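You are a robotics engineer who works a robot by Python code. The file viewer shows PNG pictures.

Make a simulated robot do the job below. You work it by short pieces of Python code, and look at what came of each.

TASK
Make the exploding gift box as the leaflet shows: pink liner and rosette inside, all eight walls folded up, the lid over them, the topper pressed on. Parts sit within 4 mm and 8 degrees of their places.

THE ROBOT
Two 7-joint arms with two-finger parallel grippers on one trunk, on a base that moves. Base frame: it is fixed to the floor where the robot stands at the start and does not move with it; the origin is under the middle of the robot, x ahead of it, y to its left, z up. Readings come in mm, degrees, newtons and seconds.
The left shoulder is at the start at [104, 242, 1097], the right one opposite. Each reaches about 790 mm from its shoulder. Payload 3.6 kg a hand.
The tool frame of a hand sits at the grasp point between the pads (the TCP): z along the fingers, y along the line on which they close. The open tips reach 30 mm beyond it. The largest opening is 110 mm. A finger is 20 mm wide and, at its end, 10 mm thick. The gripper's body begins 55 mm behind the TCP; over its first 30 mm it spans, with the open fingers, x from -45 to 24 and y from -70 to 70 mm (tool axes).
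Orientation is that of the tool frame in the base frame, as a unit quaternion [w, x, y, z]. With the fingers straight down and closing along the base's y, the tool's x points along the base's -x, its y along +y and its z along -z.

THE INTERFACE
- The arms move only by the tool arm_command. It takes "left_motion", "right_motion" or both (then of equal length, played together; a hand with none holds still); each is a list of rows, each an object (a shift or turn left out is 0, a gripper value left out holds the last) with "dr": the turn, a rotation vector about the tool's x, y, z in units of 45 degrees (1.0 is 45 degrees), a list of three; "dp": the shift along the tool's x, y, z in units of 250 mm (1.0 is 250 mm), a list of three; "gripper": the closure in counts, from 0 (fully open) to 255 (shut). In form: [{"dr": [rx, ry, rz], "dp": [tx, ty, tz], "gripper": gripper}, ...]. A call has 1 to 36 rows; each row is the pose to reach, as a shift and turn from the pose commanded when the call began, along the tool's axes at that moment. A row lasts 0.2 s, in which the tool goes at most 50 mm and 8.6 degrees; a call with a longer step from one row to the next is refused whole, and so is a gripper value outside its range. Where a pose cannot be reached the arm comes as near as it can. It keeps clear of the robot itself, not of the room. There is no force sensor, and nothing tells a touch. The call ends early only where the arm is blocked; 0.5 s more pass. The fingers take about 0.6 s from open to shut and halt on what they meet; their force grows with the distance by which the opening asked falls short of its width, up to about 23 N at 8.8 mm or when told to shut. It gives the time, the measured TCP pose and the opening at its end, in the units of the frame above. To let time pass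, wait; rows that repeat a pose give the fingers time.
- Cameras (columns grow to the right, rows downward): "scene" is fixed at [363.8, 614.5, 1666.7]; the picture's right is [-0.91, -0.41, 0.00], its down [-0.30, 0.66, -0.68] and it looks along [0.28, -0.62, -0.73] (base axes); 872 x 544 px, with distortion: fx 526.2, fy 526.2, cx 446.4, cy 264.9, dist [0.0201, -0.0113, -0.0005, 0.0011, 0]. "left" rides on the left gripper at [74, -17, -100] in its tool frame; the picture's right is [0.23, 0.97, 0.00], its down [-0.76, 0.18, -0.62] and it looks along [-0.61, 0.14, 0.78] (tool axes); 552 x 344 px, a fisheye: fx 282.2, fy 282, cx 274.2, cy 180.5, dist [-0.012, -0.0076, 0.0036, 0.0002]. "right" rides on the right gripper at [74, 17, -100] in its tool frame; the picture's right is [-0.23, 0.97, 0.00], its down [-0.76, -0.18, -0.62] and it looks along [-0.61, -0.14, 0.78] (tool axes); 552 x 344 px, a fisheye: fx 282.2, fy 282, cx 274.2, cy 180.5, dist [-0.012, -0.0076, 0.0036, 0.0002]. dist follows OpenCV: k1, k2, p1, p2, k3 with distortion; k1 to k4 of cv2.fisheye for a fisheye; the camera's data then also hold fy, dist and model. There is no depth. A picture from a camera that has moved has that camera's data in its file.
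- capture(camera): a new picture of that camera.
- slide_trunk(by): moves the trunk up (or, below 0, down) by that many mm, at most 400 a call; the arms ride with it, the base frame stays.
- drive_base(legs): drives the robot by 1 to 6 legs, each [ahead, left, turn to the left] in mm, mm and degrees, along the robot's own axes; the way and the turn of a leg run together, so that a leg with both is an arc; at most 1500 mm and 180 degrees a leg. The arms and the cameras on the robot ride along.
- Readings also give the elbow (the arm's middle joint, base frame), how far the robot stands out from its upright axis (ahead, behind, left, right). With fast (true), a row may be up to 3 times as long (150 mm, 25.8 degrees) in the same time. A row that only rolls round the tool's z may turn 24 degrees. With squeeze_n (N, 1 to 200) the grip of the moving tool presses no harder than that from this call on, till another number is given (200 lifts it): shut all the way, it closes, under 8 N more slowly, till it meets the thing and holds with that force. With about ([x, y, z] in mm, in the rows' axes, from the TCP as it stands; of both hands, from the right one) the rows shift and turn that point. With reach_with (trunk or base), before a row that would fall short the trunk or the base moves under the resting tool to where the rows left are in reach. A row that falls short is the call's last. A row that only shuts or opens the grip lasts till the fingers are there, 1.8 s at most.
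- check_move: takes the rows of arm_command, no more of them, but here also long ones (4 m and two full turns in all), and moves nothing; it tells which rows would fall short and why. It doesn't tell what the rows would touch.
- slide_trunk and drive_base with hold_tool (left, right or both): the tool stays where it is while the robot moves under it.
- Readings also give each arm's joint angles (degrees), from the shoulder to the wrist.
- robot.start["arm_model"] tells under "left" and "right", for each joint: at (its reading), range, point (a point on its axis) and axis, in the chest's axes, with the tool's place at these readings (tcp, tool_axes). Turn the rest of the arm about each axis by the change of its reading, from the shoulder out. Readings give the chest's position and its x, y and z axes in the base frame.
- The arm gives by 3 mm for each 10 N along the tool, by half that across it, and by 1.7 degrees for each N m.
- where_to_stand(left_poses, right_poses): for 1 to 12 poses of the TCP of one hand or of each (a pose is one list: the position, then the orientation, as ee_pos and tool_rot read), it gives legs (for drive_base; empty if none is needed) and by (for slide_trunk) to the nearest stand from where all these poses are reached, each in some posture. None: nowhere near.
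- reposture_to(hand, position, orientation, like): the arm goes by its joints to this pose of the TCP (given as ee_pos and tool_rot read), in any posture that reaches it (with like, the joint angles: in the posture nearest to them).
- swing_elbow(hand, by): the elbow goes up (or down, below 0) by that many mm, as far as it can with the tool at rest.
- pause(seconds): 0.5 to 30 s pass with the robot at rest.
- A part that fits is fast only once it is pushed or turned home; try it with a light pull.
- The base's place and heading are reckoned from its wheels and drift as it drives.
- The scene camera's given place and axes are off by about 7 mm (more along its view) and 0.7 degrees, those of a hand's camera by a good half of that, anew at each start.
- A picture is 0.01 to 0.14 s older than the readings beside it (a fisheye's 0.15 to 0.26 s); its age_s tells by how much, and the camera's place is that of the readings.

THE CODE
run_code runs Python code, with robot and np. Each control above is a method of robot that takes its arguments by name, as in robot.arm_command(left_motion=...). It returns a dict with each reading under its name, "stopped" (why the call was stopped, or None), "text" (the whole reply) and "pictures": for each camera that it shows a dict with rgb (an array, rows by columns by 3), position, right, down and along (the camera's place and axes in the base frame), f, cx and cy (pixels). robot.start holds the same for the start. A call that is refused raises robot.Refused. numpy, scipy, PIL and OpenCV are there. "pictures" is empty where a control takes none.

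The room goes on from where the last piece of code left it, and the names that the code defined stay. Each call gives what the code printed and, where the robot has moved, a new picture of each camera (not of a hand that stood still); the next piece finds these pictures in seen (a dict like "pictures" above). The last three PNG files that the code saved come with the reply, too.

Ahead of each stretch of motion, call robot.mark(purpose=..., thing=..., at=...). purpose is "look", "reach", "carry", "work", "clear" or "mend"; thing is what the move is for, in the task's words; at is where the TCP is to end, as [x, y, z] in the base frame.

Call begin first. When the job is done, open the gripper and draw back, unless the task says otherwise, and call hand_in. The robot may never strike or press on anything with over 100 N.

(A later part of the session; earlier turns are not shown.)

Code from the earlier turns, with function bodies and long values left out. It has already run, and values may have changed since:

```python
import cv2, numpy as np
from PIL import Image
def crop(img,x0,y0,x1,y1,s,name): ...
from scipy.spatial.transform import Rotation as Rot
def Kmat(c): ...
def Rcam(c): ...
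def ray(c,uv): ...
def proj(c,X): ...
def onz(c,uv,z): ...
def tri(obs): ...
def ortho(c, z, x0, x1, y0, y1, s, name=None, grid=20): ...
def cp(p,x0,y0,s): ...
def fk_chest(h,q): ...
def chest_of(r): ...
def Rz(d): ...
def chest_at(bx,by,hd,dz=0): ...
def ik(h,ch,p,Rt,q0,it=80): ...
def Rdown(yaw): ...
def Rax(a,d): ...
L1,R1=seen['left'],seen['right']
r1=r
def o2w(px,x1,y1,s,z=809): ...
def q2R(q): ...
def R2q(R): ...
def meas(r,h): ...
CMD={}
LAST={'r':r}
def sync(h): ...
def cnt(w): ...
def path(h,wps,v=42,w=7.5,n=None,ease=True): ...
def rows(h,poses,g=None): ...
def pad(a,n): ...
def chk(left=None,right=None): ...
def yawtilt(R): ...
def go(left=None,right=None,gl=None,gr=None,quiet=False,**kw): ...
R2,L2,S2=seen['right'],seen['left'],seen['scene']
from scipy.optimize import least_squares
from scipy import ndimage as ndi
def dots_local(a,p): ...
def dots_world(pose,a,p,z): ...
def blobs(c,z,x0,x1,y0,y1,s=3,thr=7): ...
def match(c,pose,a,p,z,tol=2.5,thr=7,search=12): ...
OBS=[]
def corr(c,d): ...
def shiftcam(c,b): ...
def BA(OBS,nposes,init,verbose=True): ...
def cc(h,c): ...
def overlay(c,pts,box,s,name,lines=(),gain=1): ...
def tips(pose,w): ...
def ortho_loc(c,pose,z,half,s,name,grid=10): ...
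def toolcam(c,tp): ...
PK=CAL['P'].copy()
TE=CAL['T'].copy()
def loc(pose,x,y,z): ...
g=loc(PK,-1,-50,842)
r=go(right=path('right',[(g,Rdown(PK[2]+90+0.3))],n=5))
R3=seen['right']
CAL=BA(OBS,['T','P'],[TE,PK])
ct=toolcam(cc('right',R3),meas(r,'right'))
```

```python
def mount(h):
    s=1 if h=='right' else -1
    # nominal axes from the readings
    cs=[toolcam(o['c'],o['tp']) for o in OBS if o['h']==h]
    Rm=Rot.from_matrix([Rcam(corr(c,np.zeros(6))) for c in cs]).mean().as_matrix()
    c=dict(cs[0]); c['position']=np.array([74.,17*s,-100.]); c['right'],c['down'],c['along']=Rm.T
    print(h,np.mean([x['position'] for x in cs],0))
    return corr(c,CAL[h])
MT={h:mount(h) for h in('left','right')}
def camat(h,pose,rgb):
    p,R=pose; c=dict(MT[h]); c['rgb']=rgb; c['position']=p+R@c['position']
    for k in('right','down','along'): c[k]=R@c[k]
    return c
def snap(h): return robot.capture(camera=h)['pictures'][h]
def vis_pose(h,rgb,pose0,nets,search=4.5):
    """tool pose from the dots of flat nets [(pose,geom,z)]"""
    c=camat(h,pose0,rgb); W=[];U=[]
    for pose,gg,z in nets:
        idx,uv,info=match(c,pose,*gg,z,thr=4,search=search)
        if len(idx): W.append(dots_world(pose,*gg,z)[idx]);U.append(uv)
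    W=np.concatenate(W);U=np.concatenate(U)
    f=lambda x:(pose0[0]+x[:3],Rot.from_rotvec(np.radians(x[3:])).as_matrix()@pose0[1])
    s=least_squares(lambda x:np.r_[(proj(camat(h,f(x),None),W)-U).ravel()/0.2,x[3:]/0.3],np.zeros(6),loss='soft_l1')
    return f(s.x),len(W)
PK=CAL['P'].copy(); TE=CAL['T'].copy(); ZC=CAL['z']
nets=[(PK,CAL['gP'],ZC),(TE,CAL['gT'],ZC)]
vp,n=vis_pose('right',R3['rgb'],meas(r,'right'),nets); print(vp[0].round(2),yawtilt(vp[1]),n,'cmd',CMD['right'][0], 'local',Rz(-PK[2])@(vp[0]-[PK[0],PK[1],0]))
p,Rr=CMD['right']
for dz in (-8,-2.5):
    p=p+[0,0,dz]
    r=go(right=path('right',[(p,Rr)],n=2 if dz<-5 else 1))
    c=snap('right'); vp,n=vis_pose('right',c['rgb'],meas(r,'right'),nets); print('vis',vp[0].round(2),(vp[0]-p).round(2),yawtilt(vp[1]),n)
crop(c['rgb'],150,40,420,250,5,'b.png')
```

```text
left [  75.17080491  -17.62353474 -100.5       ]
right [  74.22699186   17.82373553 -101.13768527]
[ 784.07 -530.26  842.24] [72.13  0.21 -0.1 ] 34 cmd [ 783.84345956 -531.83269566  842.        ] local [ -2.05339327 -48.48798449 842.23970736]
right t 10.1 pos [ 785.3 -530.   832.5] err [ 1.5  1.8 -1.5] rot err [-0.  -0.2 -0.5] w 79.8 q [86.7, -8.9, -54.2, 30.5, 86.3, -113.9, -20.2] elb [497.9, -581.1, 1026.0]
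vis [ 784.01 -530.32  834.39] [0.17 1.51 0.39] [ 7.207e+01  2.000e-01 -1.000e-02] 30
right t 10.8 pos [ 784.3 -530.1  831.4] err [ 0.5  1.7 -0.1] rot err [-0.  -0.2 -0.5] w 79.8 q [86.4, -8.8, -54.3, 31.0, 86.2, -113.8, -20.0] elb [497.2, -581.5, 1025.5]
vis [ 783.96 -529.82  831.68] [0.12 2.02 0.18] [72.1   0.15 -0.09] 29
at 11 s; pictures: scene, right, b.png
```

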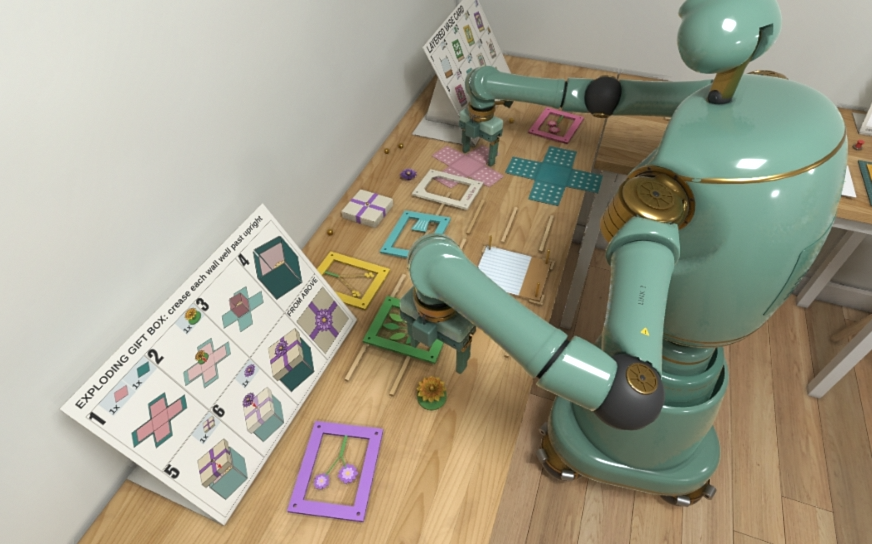

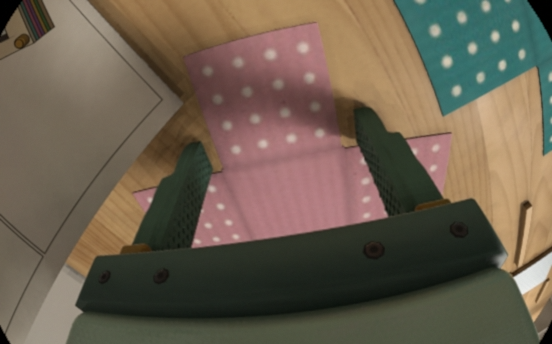

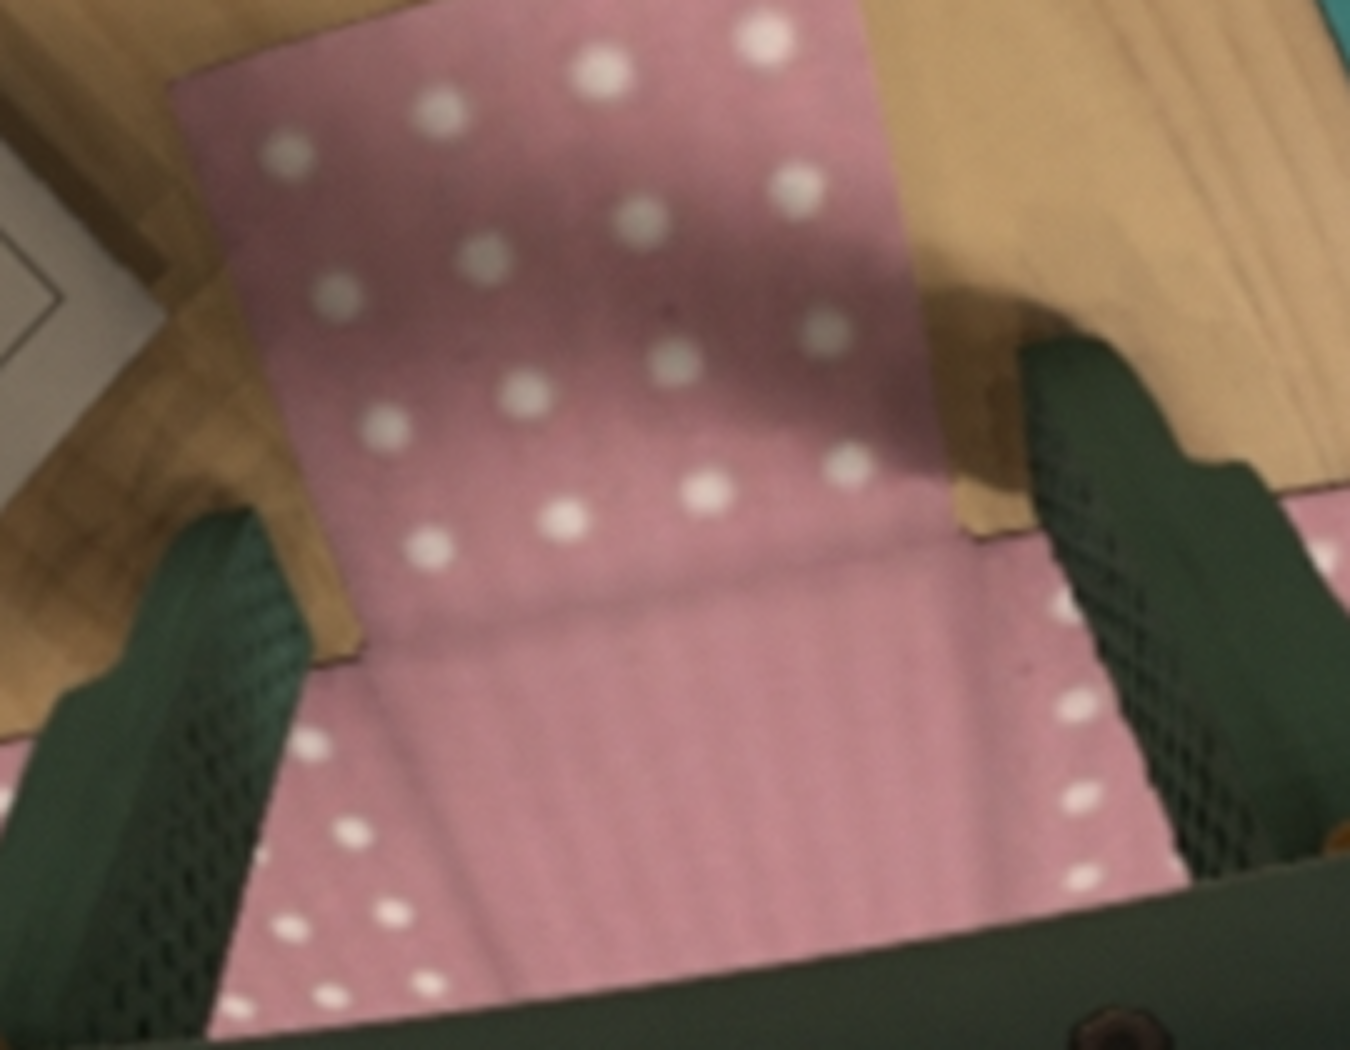

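```python
p=p+Rz(PK[2])@np.array([1.5,0,0])
for dz in (-2.0,-1.5):
    p=p+[0,0,dz]
    r=go(right=path('right',[(p,Rr)],n=1))
    c=snap('right'); vp,n=vis_pose('right',c['rgb'],meas(r,'right'),nets); print('vis',vp[0].round(2),(vp[0]-p).round(2),yawtilt(vp[1]),n)
    if vp[0][2]-p[2]>0.8: break
crop(c['rgb'],150,40,420,250,5,'b.png')
```

```text
right t 11.5 pos [ 786.1 -531.2  830. ] err [0.8 1.1 0.5] rot err [-0.  -0.  -0.3] w 79.6 q [87.4, -10.1, -54.3, 27.2, 85.5, -112.0, -22.6] elb [500.2, -574.2, 1032.9]
vis [ 785.13 -530.5   830.49] [-0.14  1.79  0.99] [ 7.22e+01 -2.00e-02  5.00e-02] 27
at 11 s; pictures: scene, b.png
```

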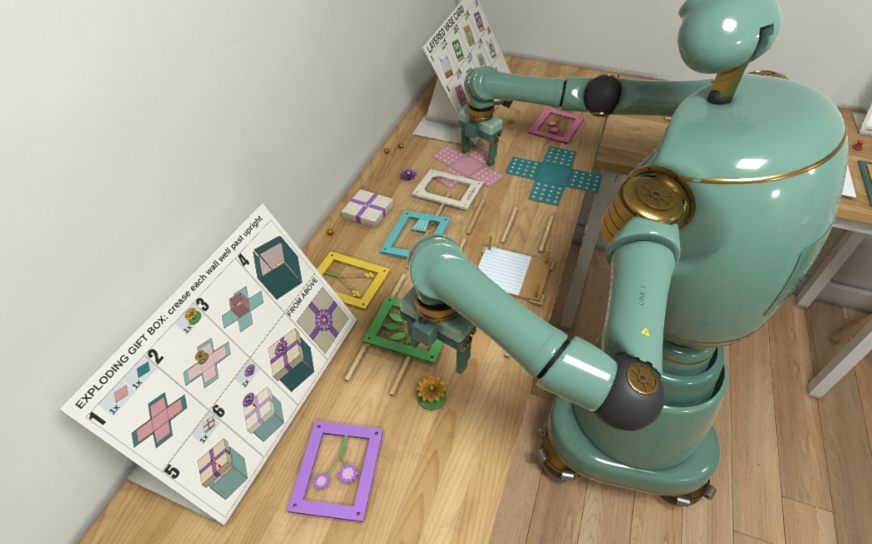

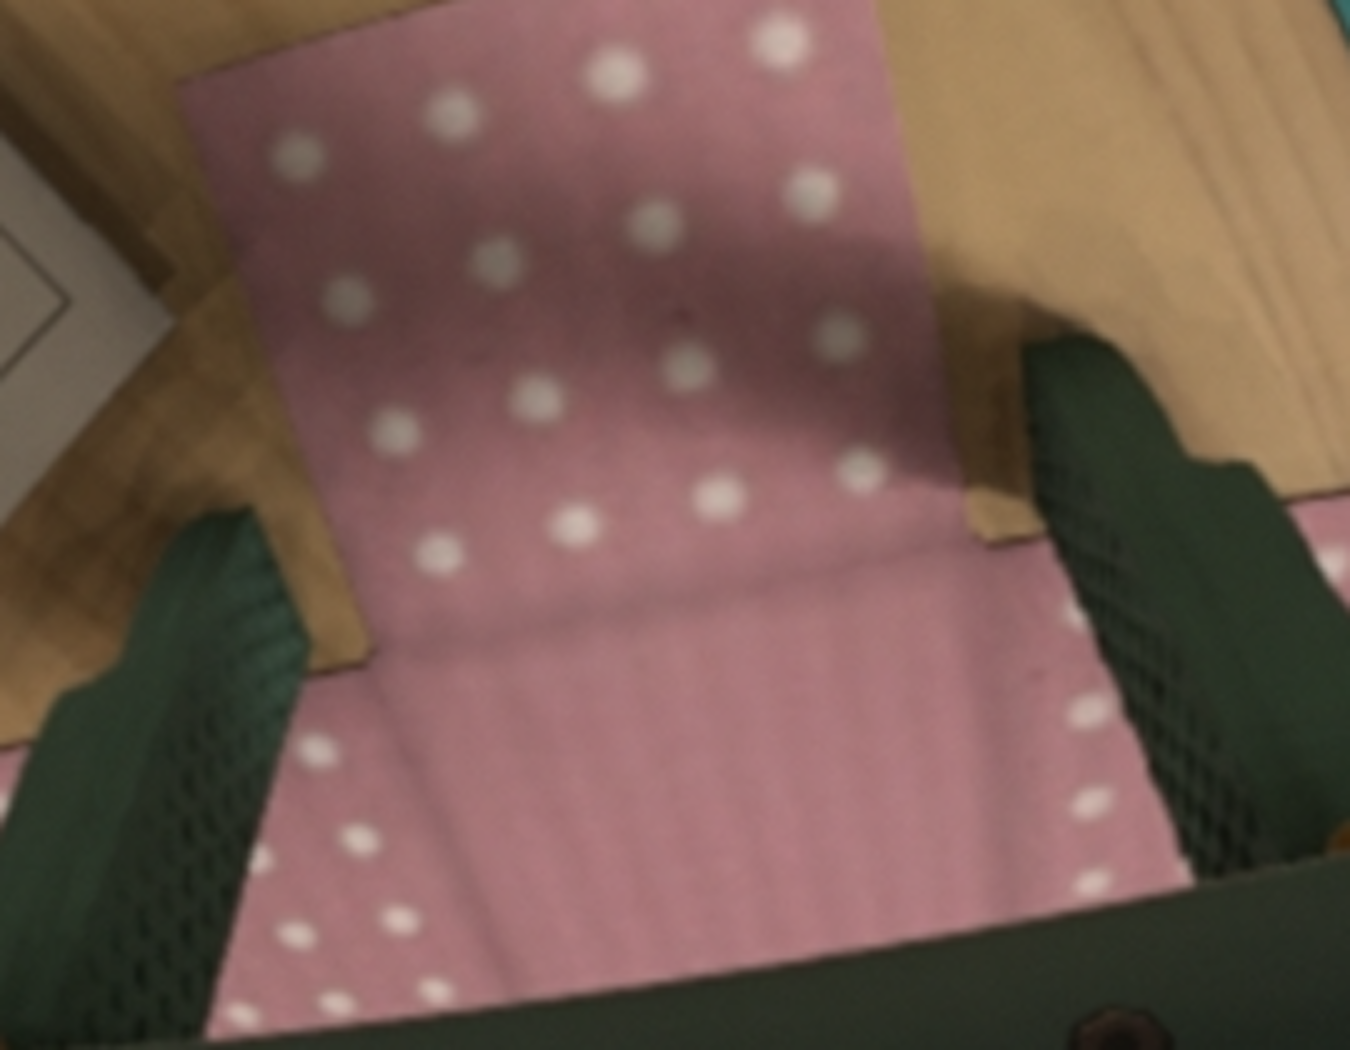

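```python
r=go(right=[(p,Rr)]*4,gr=cnt(56),squeeze_n=4)
c=snap('right'); vp,n=vis_pose('right',c['rgb'],meas(r,'right'),nets); print('vis',vp[0].round(2),(vp[0]-p).round(2),yawtilt(vp[1]),n)
crop(c['rgb'],150,40,420,250,5,'b.png')
```

```text
right t 13.2 pos [ 785.5 -531.3  829. ] err [ 0.2  1.  -0.5] rot err [-0.  -0.  -0.3] w 66.2 q [87.3, -9.9, -54.3, 27.8, 85.5, -112.3, -22.2] elb [500.4, -576.2, 1031.4]
vis [ 785.4  -530.31  830.48] [0.13 1.98 0.98] [7.214e+01 3.000e-02 2.000e-02] 28
at 13 s; pictures: scene, right, b.png
```

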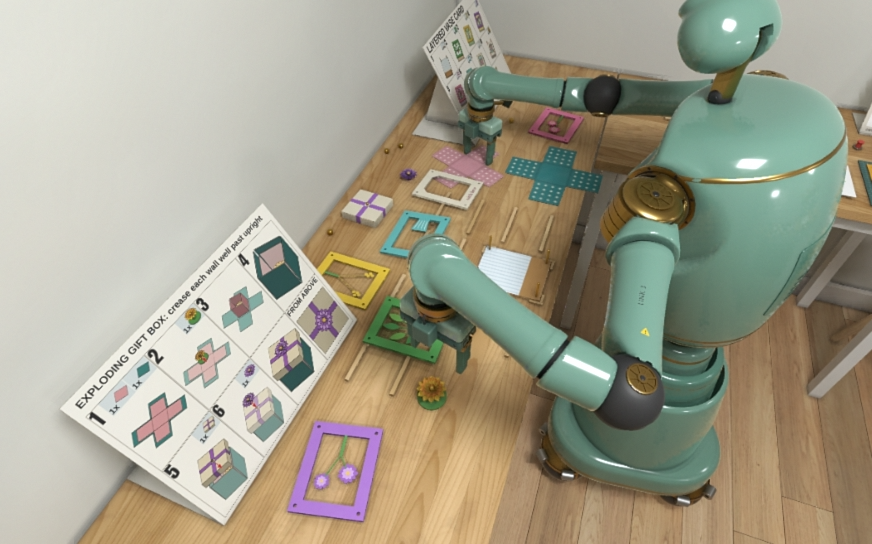

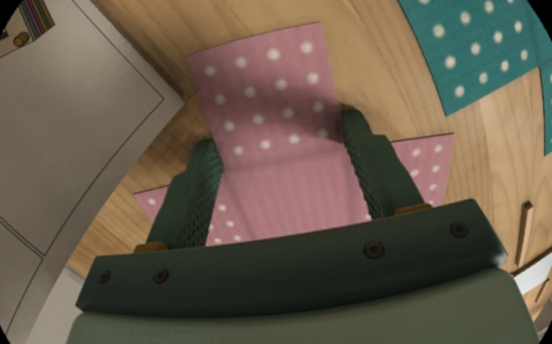

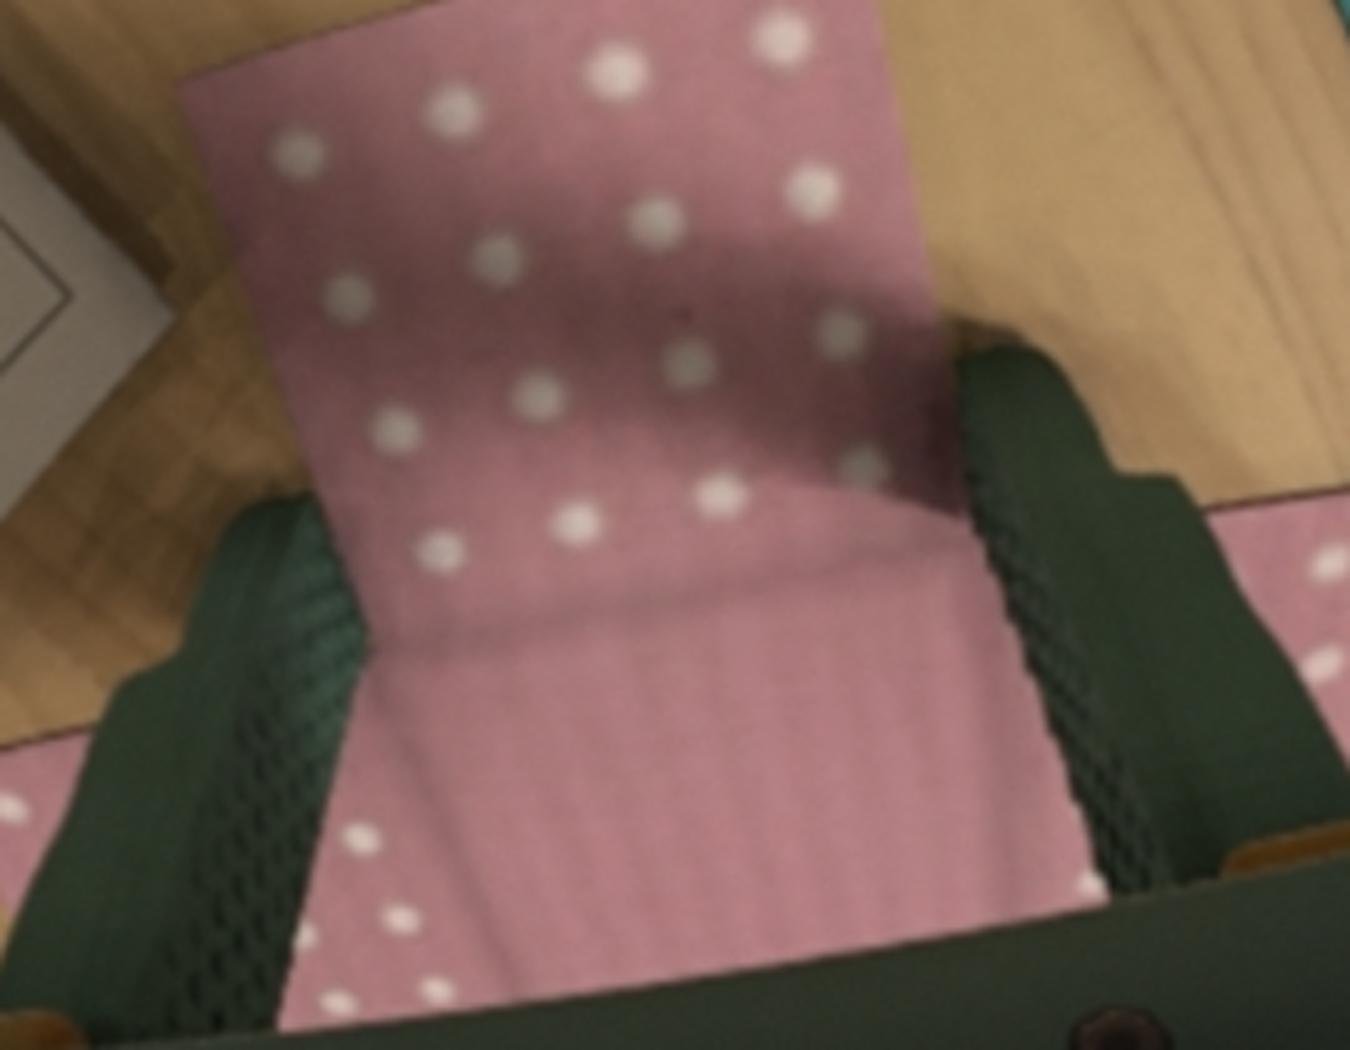

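```python
GRIP0=(vp[0].copy(),vp[1].copy()); C_grip=c
robot.mark(purpose='carry',thing='pink liner',at=[571,-595,832])
r=go(right=path('right',[(p+[-2,-2,6],Rr),(p+[-22,-22,17],Rr)],n=5))
c=snap('right'); s=snap('scene')
crop(c['rgb'],100,10,480,260,3.5,'b.png')
Image.fromarray(np.vstack([cv2.resize(x['rgb'][125:225,395:560],None,fx=7,fy=7,interpolation=cv2.INTER_CUBIC) for x in(S2,s)])).save('a.png')
```

```text
right t 14.8 pos [ 764.3 -553.9  846.8] err [1.  0.4 0.3] rot err [-0.   0.3 -0.2] w 57.3 q [82.6, -0.7, -52.4, 47.4, 92.7, -125.3, -9.6] elb [483.1, -622.3, 1003.2]
at 15 s; pictures: scene, right, b.png, a.png
```

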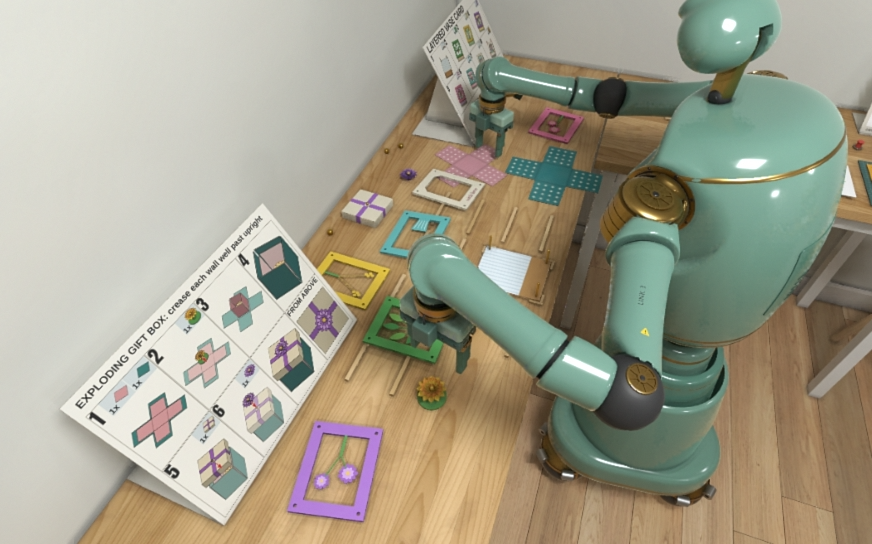

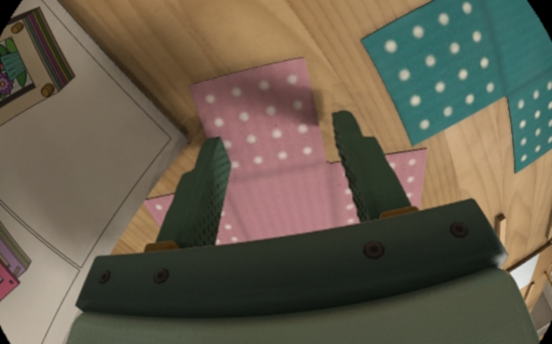

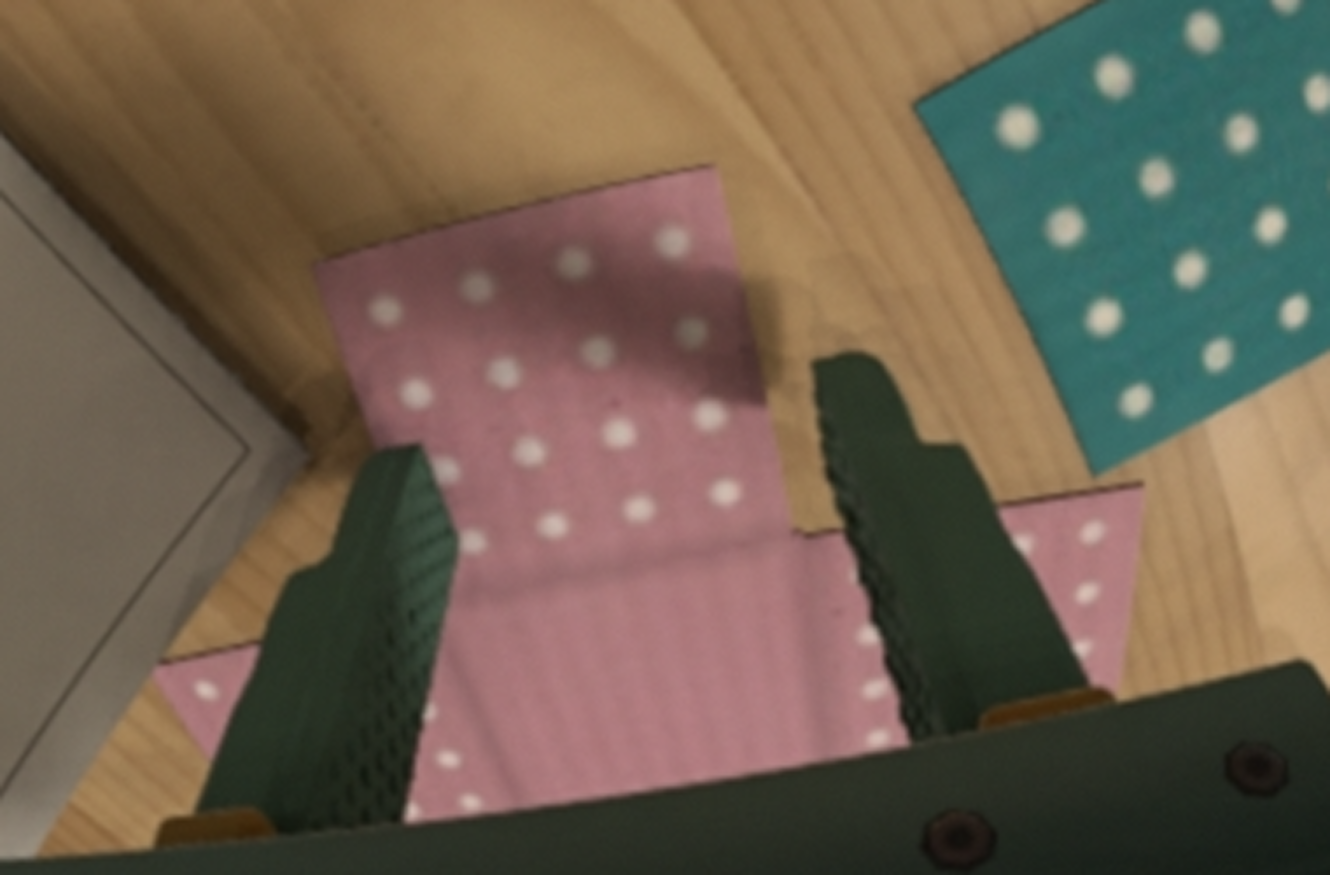

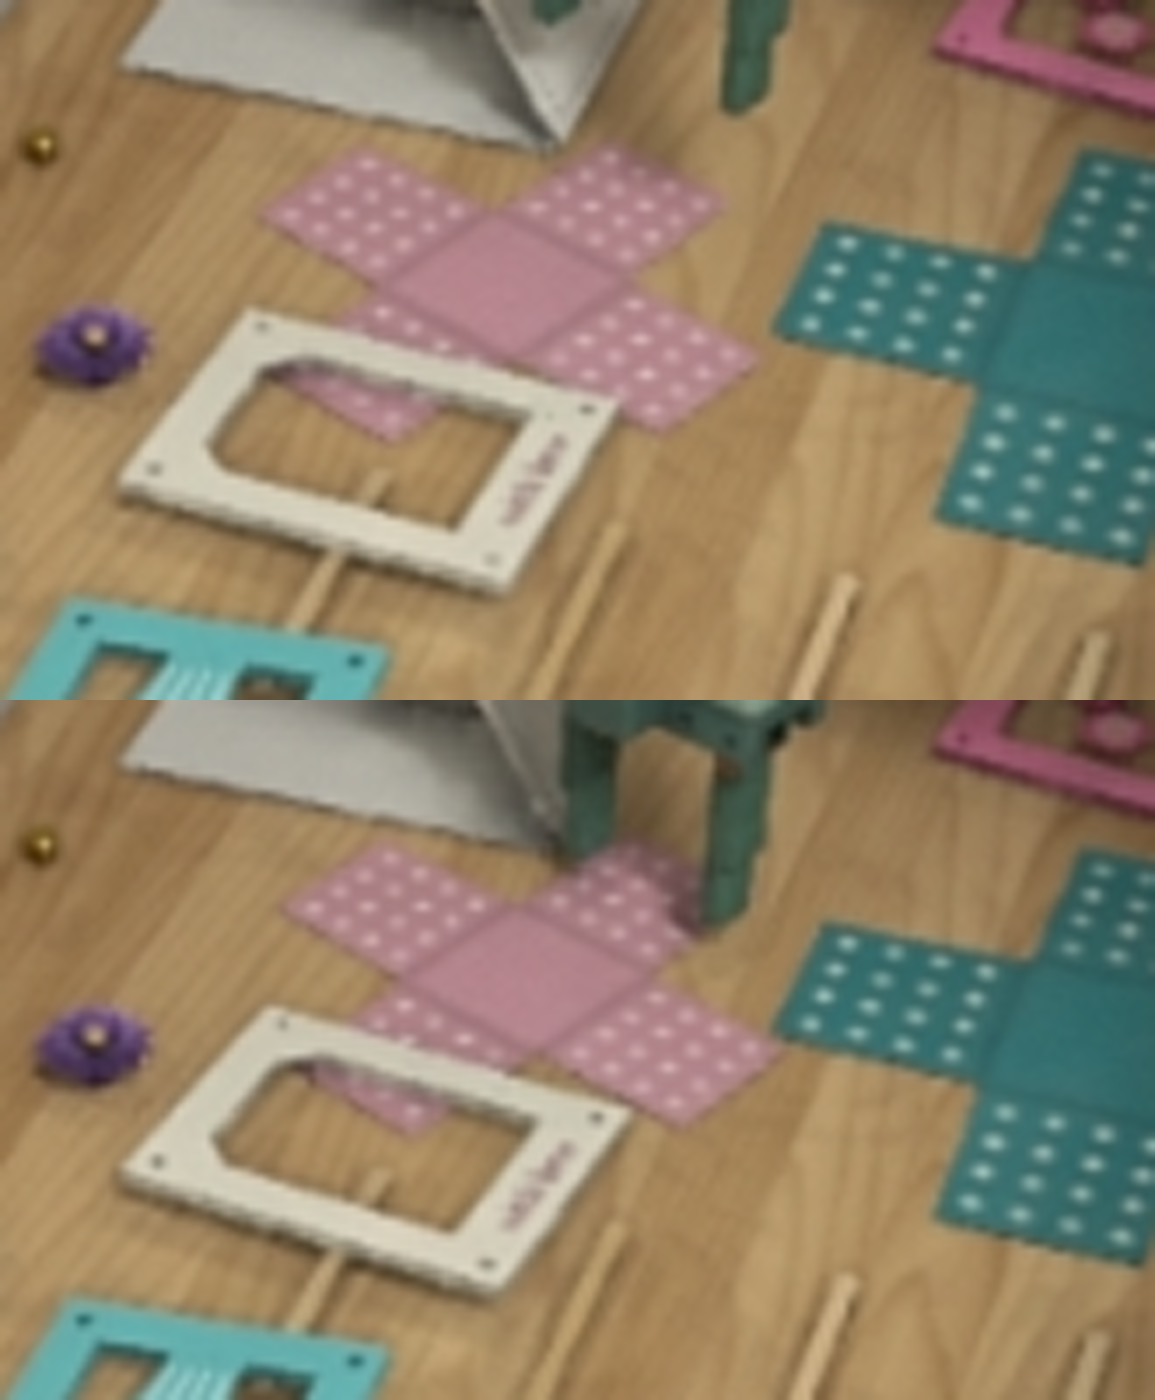

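```python
R4=c; r4=r; S4=s
SC=lambda s: shiftcam(corr(s,CAL['scene']+CAL['vS']),CAL['b'])
def fitnet(c,pose,gg,z,search=12,thr=4):
    idx,uv,info=match(c,pose,*gg,z,thr=thr,search=search)
    s=least_squares(lambda x:(proj(c,dots_world(x,*gg,z)[idx])-uv).ravel(),pose,loss='soft_l1',f_scale=0.3)
    return s.x,len(idx),np.sqrt((s.fun**2).mean())
print(fitnet(SC(S2),TE,CAL['gT'],ZC,4),fitnet(SC(S4),TE,CAL['gT'],ZC,4))
print(fitnet(SC(S2),PK,CAL['gP'],ZC,4),fitnet(SC(S4),PK+[-7,-9,0],CAL['gP'],ZC,6))
cR=camat('right',meas(r,'right'),R4['rgb'])
print(fitnet(cR,TE,CAL['gT'],ZC,4),fitnet(cR,PK+[-7,-9,0],CAL['gP'],ZC,6))
ortho(SC(S4),ZC+10,680,920,-480,-220,4,'a.png',20)
ortho(cR,ZC,620,900,-620,-420,4.5,'b.png',20)
# edge profile for the card thickness
cg=camat('right',GRIP0,C_grip['rgb'])
ts=np.arange(-5,5,0.25)
prof=[]
for t in ts:
    X=np.array([loc(PK,-x,-(34-(x-34)*0.03)+t,ZC) for x in np.linspace(72,95,30)])
    u=proj(cg,X); prof.append([ndi.map_coordinates(cg['rgb'][...,k].astype(float),[u[:,1],u[:,0]],order=1).mean() for k in range(3)])
print(np.c_[ts,np.round(prof)][::2])
```

```text
(array([ 575.355646  , -544.85767372,    4.12605464]), 64, np.float64(0.07871415252872867)) (array([ 575.35279246, -544.85814407,    4.12878538]), 64, np.float64(0.07803496061006548))
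(array([ 800.87578563, -484.73891883,  -17.78484164]), 48, np.float64(0.09760714452250491)) (array([ 794.60163908, -491.95353681,  -17.99498968]), 46, np.float64(0.11117316066476865))
(array([ 575.63336733, -546.23290979,    4.13223404]), 23, np.float64(0.3407468924833978)) (array([ 795.26358554, -493.28008841,  -18.06507036]), 14, np.float64(0.13615239493187417))
[[ -5.  175.  143.  105. ]
 [ -4.5 174.  142.  104. ]
 [ -4.  172.  140.  103. ]
 [ -3.5 170.  139.  102. ]
 [ -3.  169.  137.  101. ]
 [ -2.5 168.  137.  101. ]
 [ -2.  166.  135.  101. ]
 [ -1.5 157.  128.   97. ]
 [ -1.  136.  108.   82. ]
 [ -0.5 114.   83.   65. ]
 [  0.  113.   79.   69. ]
 [  0.5 138.   98.   94. ]
 [  1.  160.  116.  115. ]
 [  1.5 171.  123.  124. ]
 [  2.  175.  125.  127. ]
 [  2.5 177.  126.  128. ]
 [  3.  178.  126.  128. ]
 [  3.5 179.  126.  129. ]
 [  4.  179.  127.  129. ]
 [  4.5 179.  127.  128. ]]
at 15 s; pictures: a.png, b.png
```

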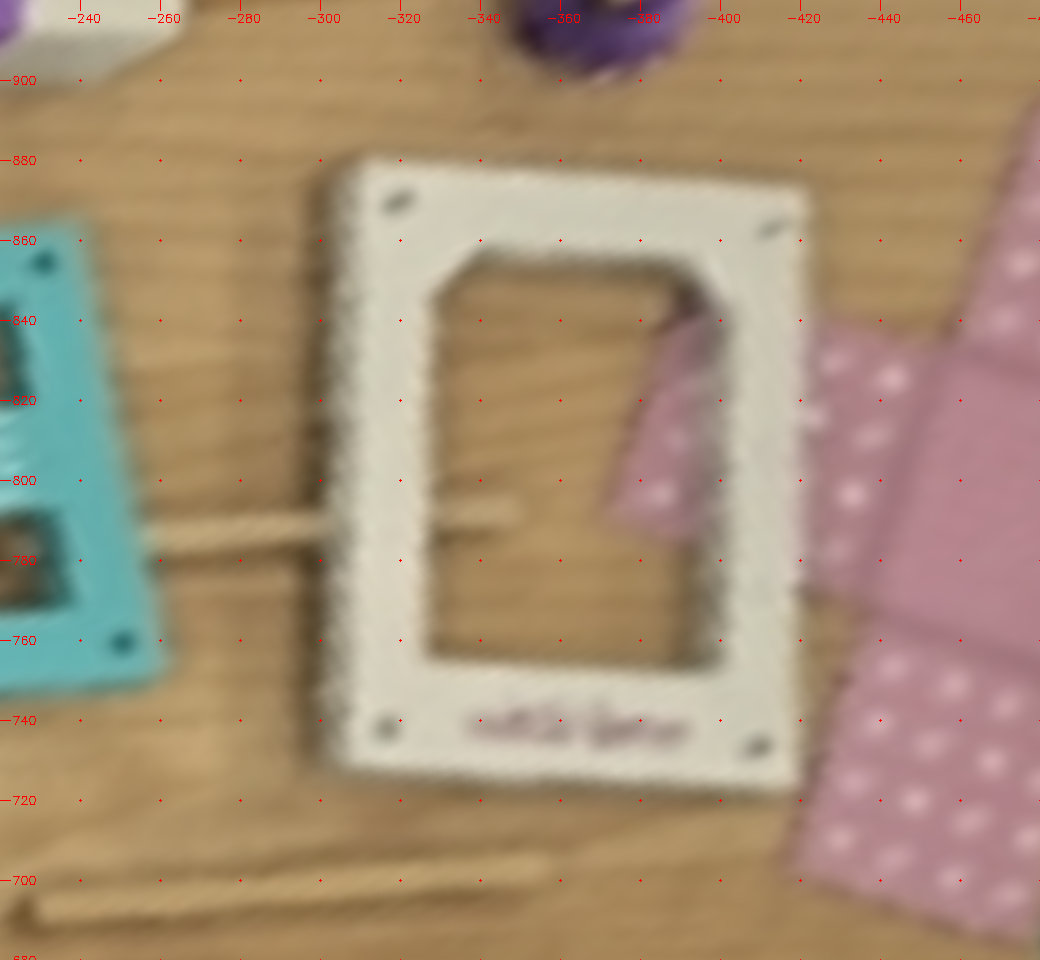

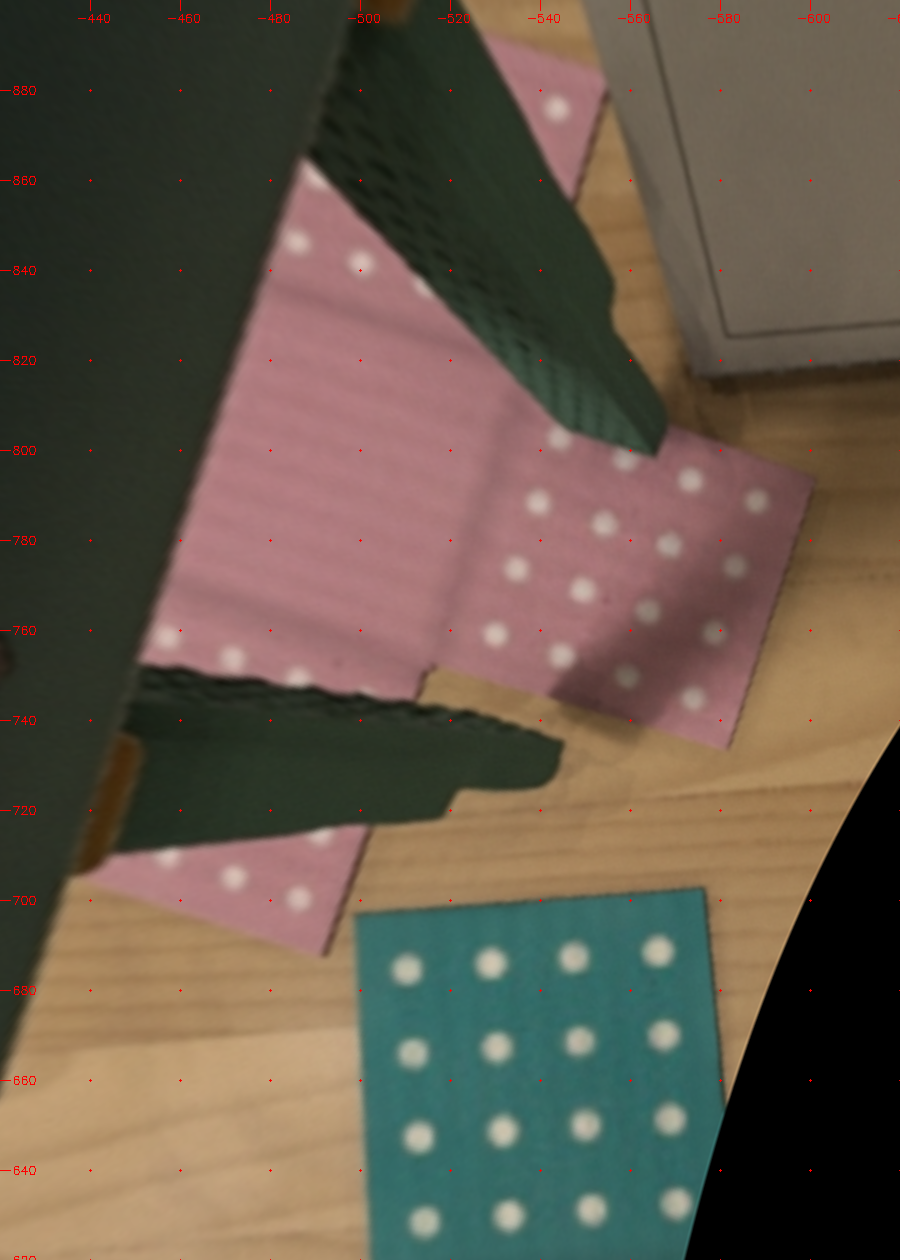

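```python
def show_tips(items,name):
    ims=[]
    for rgb,box in items:
        x0,y0,x1,y1=box
        im=cv2.resize(rgb[y0:y1,x0:x1],None,fx=10,fy=10,interpolation=cv2.INTER_CUBIC)
        ims.append((255*(im/255.)**(1/1.7)).astype(np.uint8))
    Image.fromarray(np.vstack([np.hstack(ims[i:i+2]) for i in range(0,len(ims),2)])).save(name)
show_tips([(C_grip['rgb'],(185,125,245,185)),(C_grip['rgb'],(315,95,375,155)),(R4['rgb'],(185,125,245,185)),(R4['rgb'],(315,95,375,155))],'a.png')
ct=MT['right']
def o5(p,x0,y0): return cp(p,x0,y0,5)
for w,pts in ((110.1,[o5((184,338),140,80),o5((248,470),140,80),o5((1207,124),140,80),o5((1217,281),140,80)]),
              (79.8,[o5(q,150,80) for q in [(250,307),(313,447),(1019,148),(1036,305)]]),
              (57.3,[cp(q,100,10,3.5) for q in [(421,444),(459,543),(812,362),(835,475)]])):
    for z in (29.5,26): 
        X=onz(ct,pts,z); print(w,z,X[:,:2].round(1).tolist(),'sep',(X[2,1]-X[0,1]).round(1))
```

```text
110.1 29.5 [[7.5, -57.8], [-11.6, -57.9], [7.9, 55.2], [-11.3, 55.6]] sep 113.0
110.1 26 [[9.2, -55.8], [-9.4, -55.9], [9.6, 54.1], [-9.1, 54.5]] sep 109.9
79.8 29.5 [[7.7, -43.0], [-11.8, -42.8], [7.7, 40.1], [-11.5, 40.3]] sep 83.1
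79.8 26 [[9.4, -41.5], [-9.5, -41.3], [9.4, 39.4], [-9.2, 39.6]] sep 80.9
57.3 29.5 [[7.5, -31.1], [-11.5, -31.2], [7.6, 28.6], [-12.4, 29.7]] sep 59.7
57.3 26 [[9.2, -29.9], [-9.3, -30.0], [9.4, 28.2], [-10.1, 29.3]] sep 58.1
at 15 s; pictures: a.png
```

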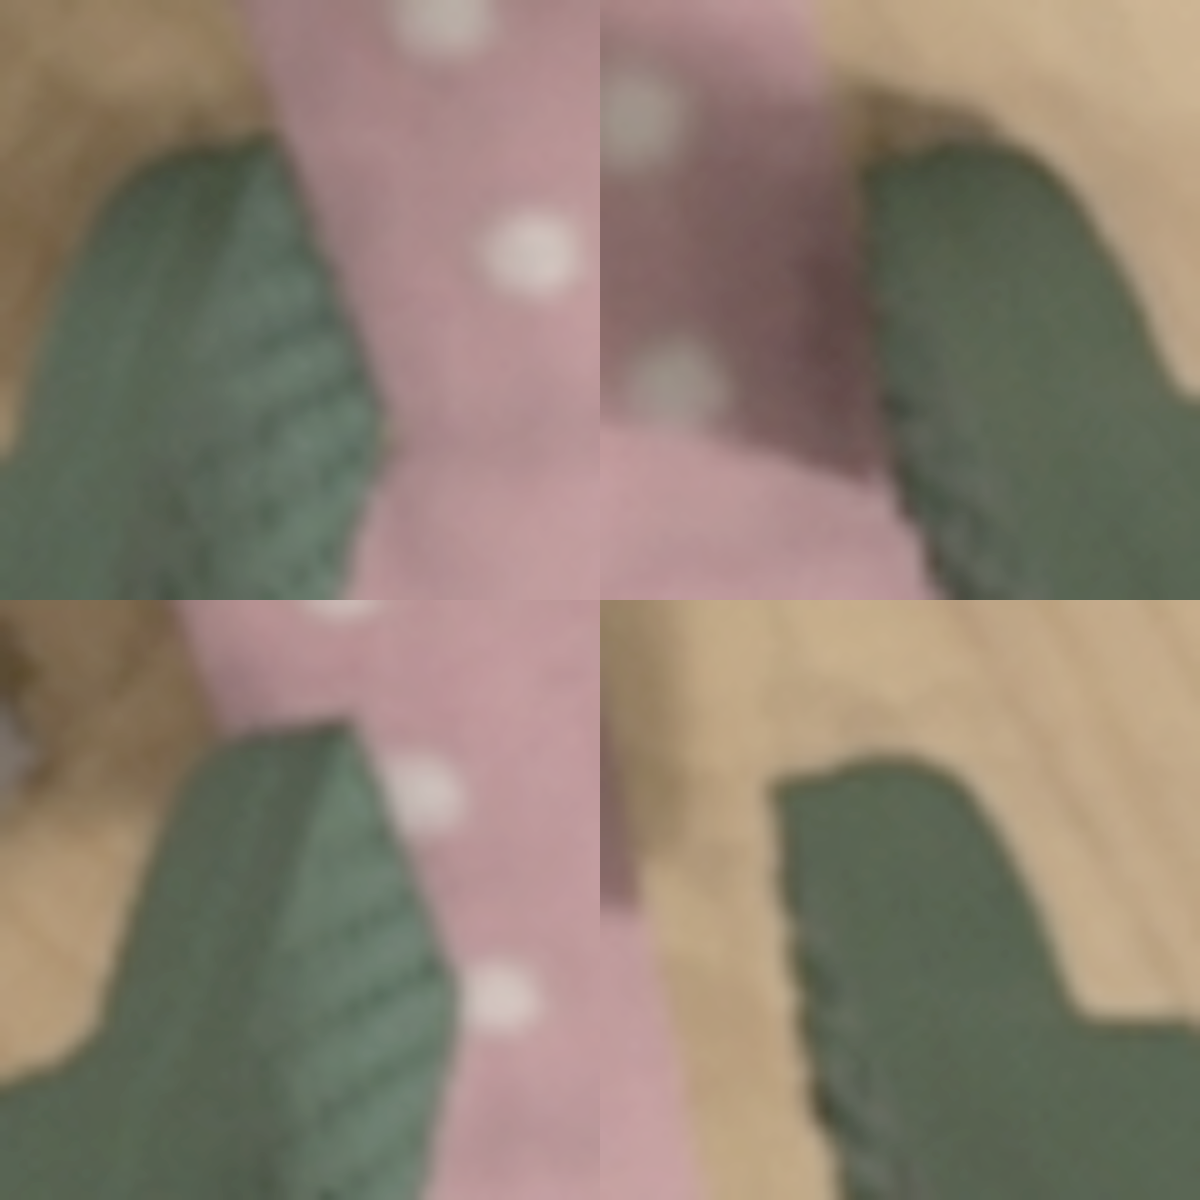

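```python
TIPOBS=[('right',110.1,[o5((184,338),140,80),o5((248,470),140,80),o5((1207,124),140,80),o5((1217,281),140,80)],[(1,-1),(-1,-1),(1,1),(-1,1)]),
        ('right',79.8,[o5(q,150,80) for q in [(250,307),(313,447),(1019,148),(1036,305)]],[(1,-1),(-1,-1),(1,1),(-1,1)]),
        ('right',57.3,[cp(q,100,10,3.5) for q in [(421,444),(459,543),(812,362)]],[(1,-1),(-1,-1),(1,1)]),
        ('left',79.9,[o5(q,140,80) for q in [(279,143),(268,300),(1057,304),(996,442)]],[(1,-1),(-1,-1),(1,1),(-1,1)]),
        ('left',109.8,[o5(q,120,80) for q in [(241,123),(236,280),(1281,337),(1211,468)]],[(1,-1),(-1,-1),(1,1),(-1,1)])]
NOM={}
for h in('left','right'):
    s_=1 if h=='right' else -1
    cs=[toolcam(o['c'],o['tp']) for o in OBS if o['h']==h]
    Rm=Rot.from_matrix([Rcam(corr(c,np.zeros(6))) for c in cs]).mean().as_matrix()
    c=dict(cs[0]); c['position']=np.array([74.,17*s_,-100.]); c['right'],c['down'],c['along']=Rm.T; NOM[h]=c
def BA(OBS,nposes,init,verbose=True):
    names=sorted({o['nm'] for o in OBS})
    def unpack(x):
        d=dict(left=x[0:6],right=x[6:12],scene=x[12:18],b=x[18:21],z=x[21],gT=x[22:24],gP=x[24:26],tip=x[26:29]); k=29
        for n in nposes: d[n]=x[k:k+3]; k+=3
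        for n in names: d['v'+n]=x[k:k+6]; k+=6
        return d
    def cam(o,d):
        c=corr(o['c'],d[o['h']]+d['v'+o['nm']])
        return shiftcam(c,d['b']) if (o['fr']==0 or o['h']=='scene') else c
    def res(x):
        d=unpack(x); out=[]
        for o in OBS:
            W=dots_world(d[o['o']],*d['g'+o['o'][0]],d['z']+o.get('dz',0))[o['idx']]
            out.append((proj(cam(o,d),W)-o['uv']).ravel()/0.3)
        for h,w,uv,sg in TIPOBS:
            W=[[a*d['tip'][0],b*(w/2+d['tip'][1]),d['tip'][2]] for a,b in sg]
            out.append((proj(corr(NOM[h],d[h]),W)-uv).ravel()/0.5)
        out.append((d['tip']-[9.6,0.5,29.5])/[0.5,1,0.5])
        for h,s in(('left',1),('right',1),('scene',1.8)): out+= [d[h][:3]/(2.5*s),d[h][3:]/(0.3*s)]
        out.append(d['b']/[10,10,1])
        for n in names: out+=[d['v'+n][:3]/0.7,d['v'+n][3:]/0.12]
        return np.concatenate(out)
    x0=np.r_[np.zeros(21),803,55.3,18.5,46,15.3,9.6,1,29,np.concatenate(init),np.zeros(6*len(names))]
    s=least_squares(res,x0,loss='soft_l1'); d=unpack(s.x)
    sd=unpack(np.sqrt(np.diag(np.linalg.inv(s.jac.T@s.jac))))
    if verbose:
        for k in d:
            if k[0]!='v': print(k,np.round(d[k],2),'+-',np.round(sd[k],2))
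    return d
CAL=BA(OBS,['T','P'],[TE,PK])
MT={h:corr(NOM[h],CAL[h]) for h in NOM}
ZC=CAL['z']; TE=CAL['T'].copy()
print('contact pose',vis_pose('right',C_grip['rgb'],GRIP0,[(CAL['P'],CAL['gP'],ZC),(TE,CAL['gT'],ZC)])[0][0])
PK=fitnet(SC(S4),CAL['P']+[-7,-8,0],CAL['gP'],ZC,6)[0]; print(PK)
vp,n=vis_pose('right',R4['rgb'],meas(r,'right'),[(PK,CAL['gP'],ZC),(TE,CAL['gT'],ZC)]); print(vp[0],meas(r,'right')[0],CMD['right'][0])
def arc(p,R,hp,ax,angs): return [(hp+Rax(ax,a)@(p-hp),Rax(ax,a)@R) for a in angs]
g=loc(PK,0,-86,830); hp=loc(PK,0,-34.3,802); ax=-Rz(PK[2])[:,0]
A=arc(g,Rdown(PK[2]+90),hp,ax,[0,10,20,30,40,50])
print([a[0].round() for a in A])
chk(right=A)
print(robot.where_to_stand(right_poses=[[float(x) for x in a[0]]+R2q(a[1]) for a in A[:5]])['text'])
```

```text
left [ 0.48 -0.26  3.52 -0.18  0.13 -0.  ] +- [0.39 0.45 0.95 0.11 0.13 0.09]
right [-1.04  0.37  2.06  0.18 -0.44  0.13] +- [0.29 0.41 1.02 0.07 0.1  0.08]
scene [-1.97  0.65  6.05 -0.14  0.17 -0.12] +- [2.78 2.43 2.25 0.15 0.16 0.15]
b [ 2.73 -0.52 -0.36] +- [1.41 1.51 0.12]
z 801.98 +- 1.17
gT [55.13 18.49] +- [0.1  0.04]
gP [45.96 15.26] +- [0.1  0.03]
tip [ 9.43  0.99 29.34] +- [0.1  0.28 0.52]
T [ 574.59 -545.18    4.02] +- [0.51 0.53 0.1 ]
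P [ 799.28 -485.79  -17.97] +- [0.66 0.66 0.1 ]
contact pose [ 785.24574227 -530.26150722  830.67821634]
[ 793.01714821 -492.95576604  -18.12271156]
[ 763.56970065 -552.15114374  846.72478216] [ 764.3 -553.9  846.8] [ 763.27119172 -554.29267486  846.5       ]
[array([ 766., -575.,  830.]), array([ 768., -569.,  839.]), array([ 770., -563.,  846.]), array([ 773., -555.,  852.]), array([ 776., -546.,  857.]), array([ 779., -537.,  860.])]
right hand would fall short: row 4, 5, 6 (row 4: the arm is stretched; short by 10.0 mm and 9.0 degrees; the last pose is in reach with the trunk moved by -200.0 mm; with reach_with the robot looks for a place from which the rows are in reach)
legs: [[75.0, 75.0, 0.0], [0.0, 0.0, 15.0]]
by: 0.0
at 15 s; pictures: scene
```

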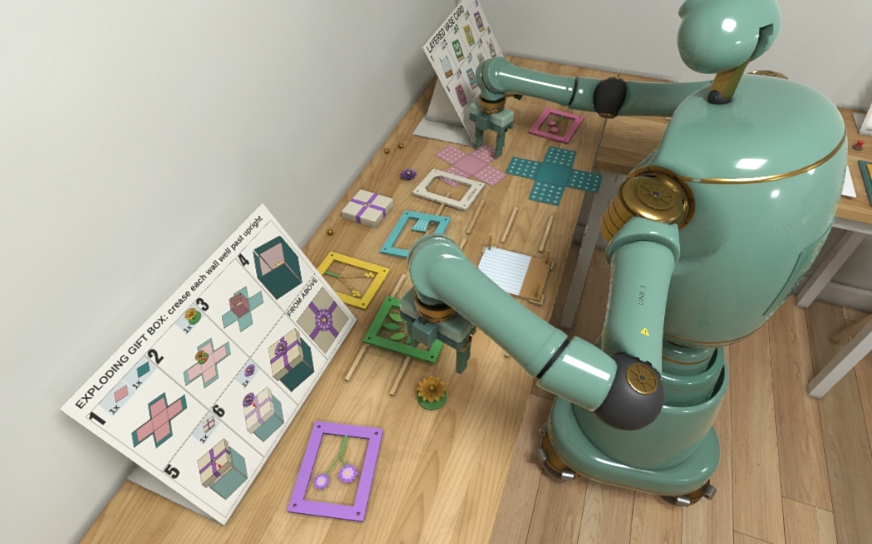

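```python
nets=[(PK,CAL['gP'],ZC),(TE,CAL['gT'],ZC)]
OFF=vp[0]-CMD['right'][0]; print(OFF)
Rr=CMD['right'][1]
g=loc(PK,0,-92,833)-OFF
robot.mark(purpose='mend',thing='pink liner',at=[float(g[0]),float(g[1]),830])
r=go(right=path('right',[(g+[0,0,10],Rr),(g,Rr)],n=4),gr=cnt(72))
def look(h='right',nets_=None,box=(100,10,480,260),s=3.5,name='b.png'):
    c=snap(h)
    try:
        vp,n=vis_pose(h,c['rgb'],meas(LAST['r'],h),nets_ or nets); print('vis',vp[0].round(2),'vis-cmd',(vp[0]-CMD[h][0]).round(2),yawtilt(vp[1]),n)
    except Exception as e: vp=None; print('no vis',e)
    if name: crop(c['rgb'],*box,s,name)
    return c,vp
c,vp=look()
print(Rz(-PK[2])@(vp[0]-[PK[0],PK[1],0]))
```

```text
[0.29850892 2.14153112 0.22478216]
right t 16.1 pos [ 764.2 -581.9  831.1] err [ 0.1  0.6 -1.7] rot err [-0.1  0.3 -0.3] w 72.5 q [81.9, 1.4, -51.8, 45.5, 90.4, -122.4, -15.0] elb [483.2, -632.5, 1001.3]
vis [ 764.18 -580.57  833.91] vis-cmd [0.08 1.97 1.13] [72.23 -0.35 -0.24] 42
[-1.57154359e-01 -9.22346012e+01  8.33908909e+02]
at 16 s; pictures: scene, right, b.png
```

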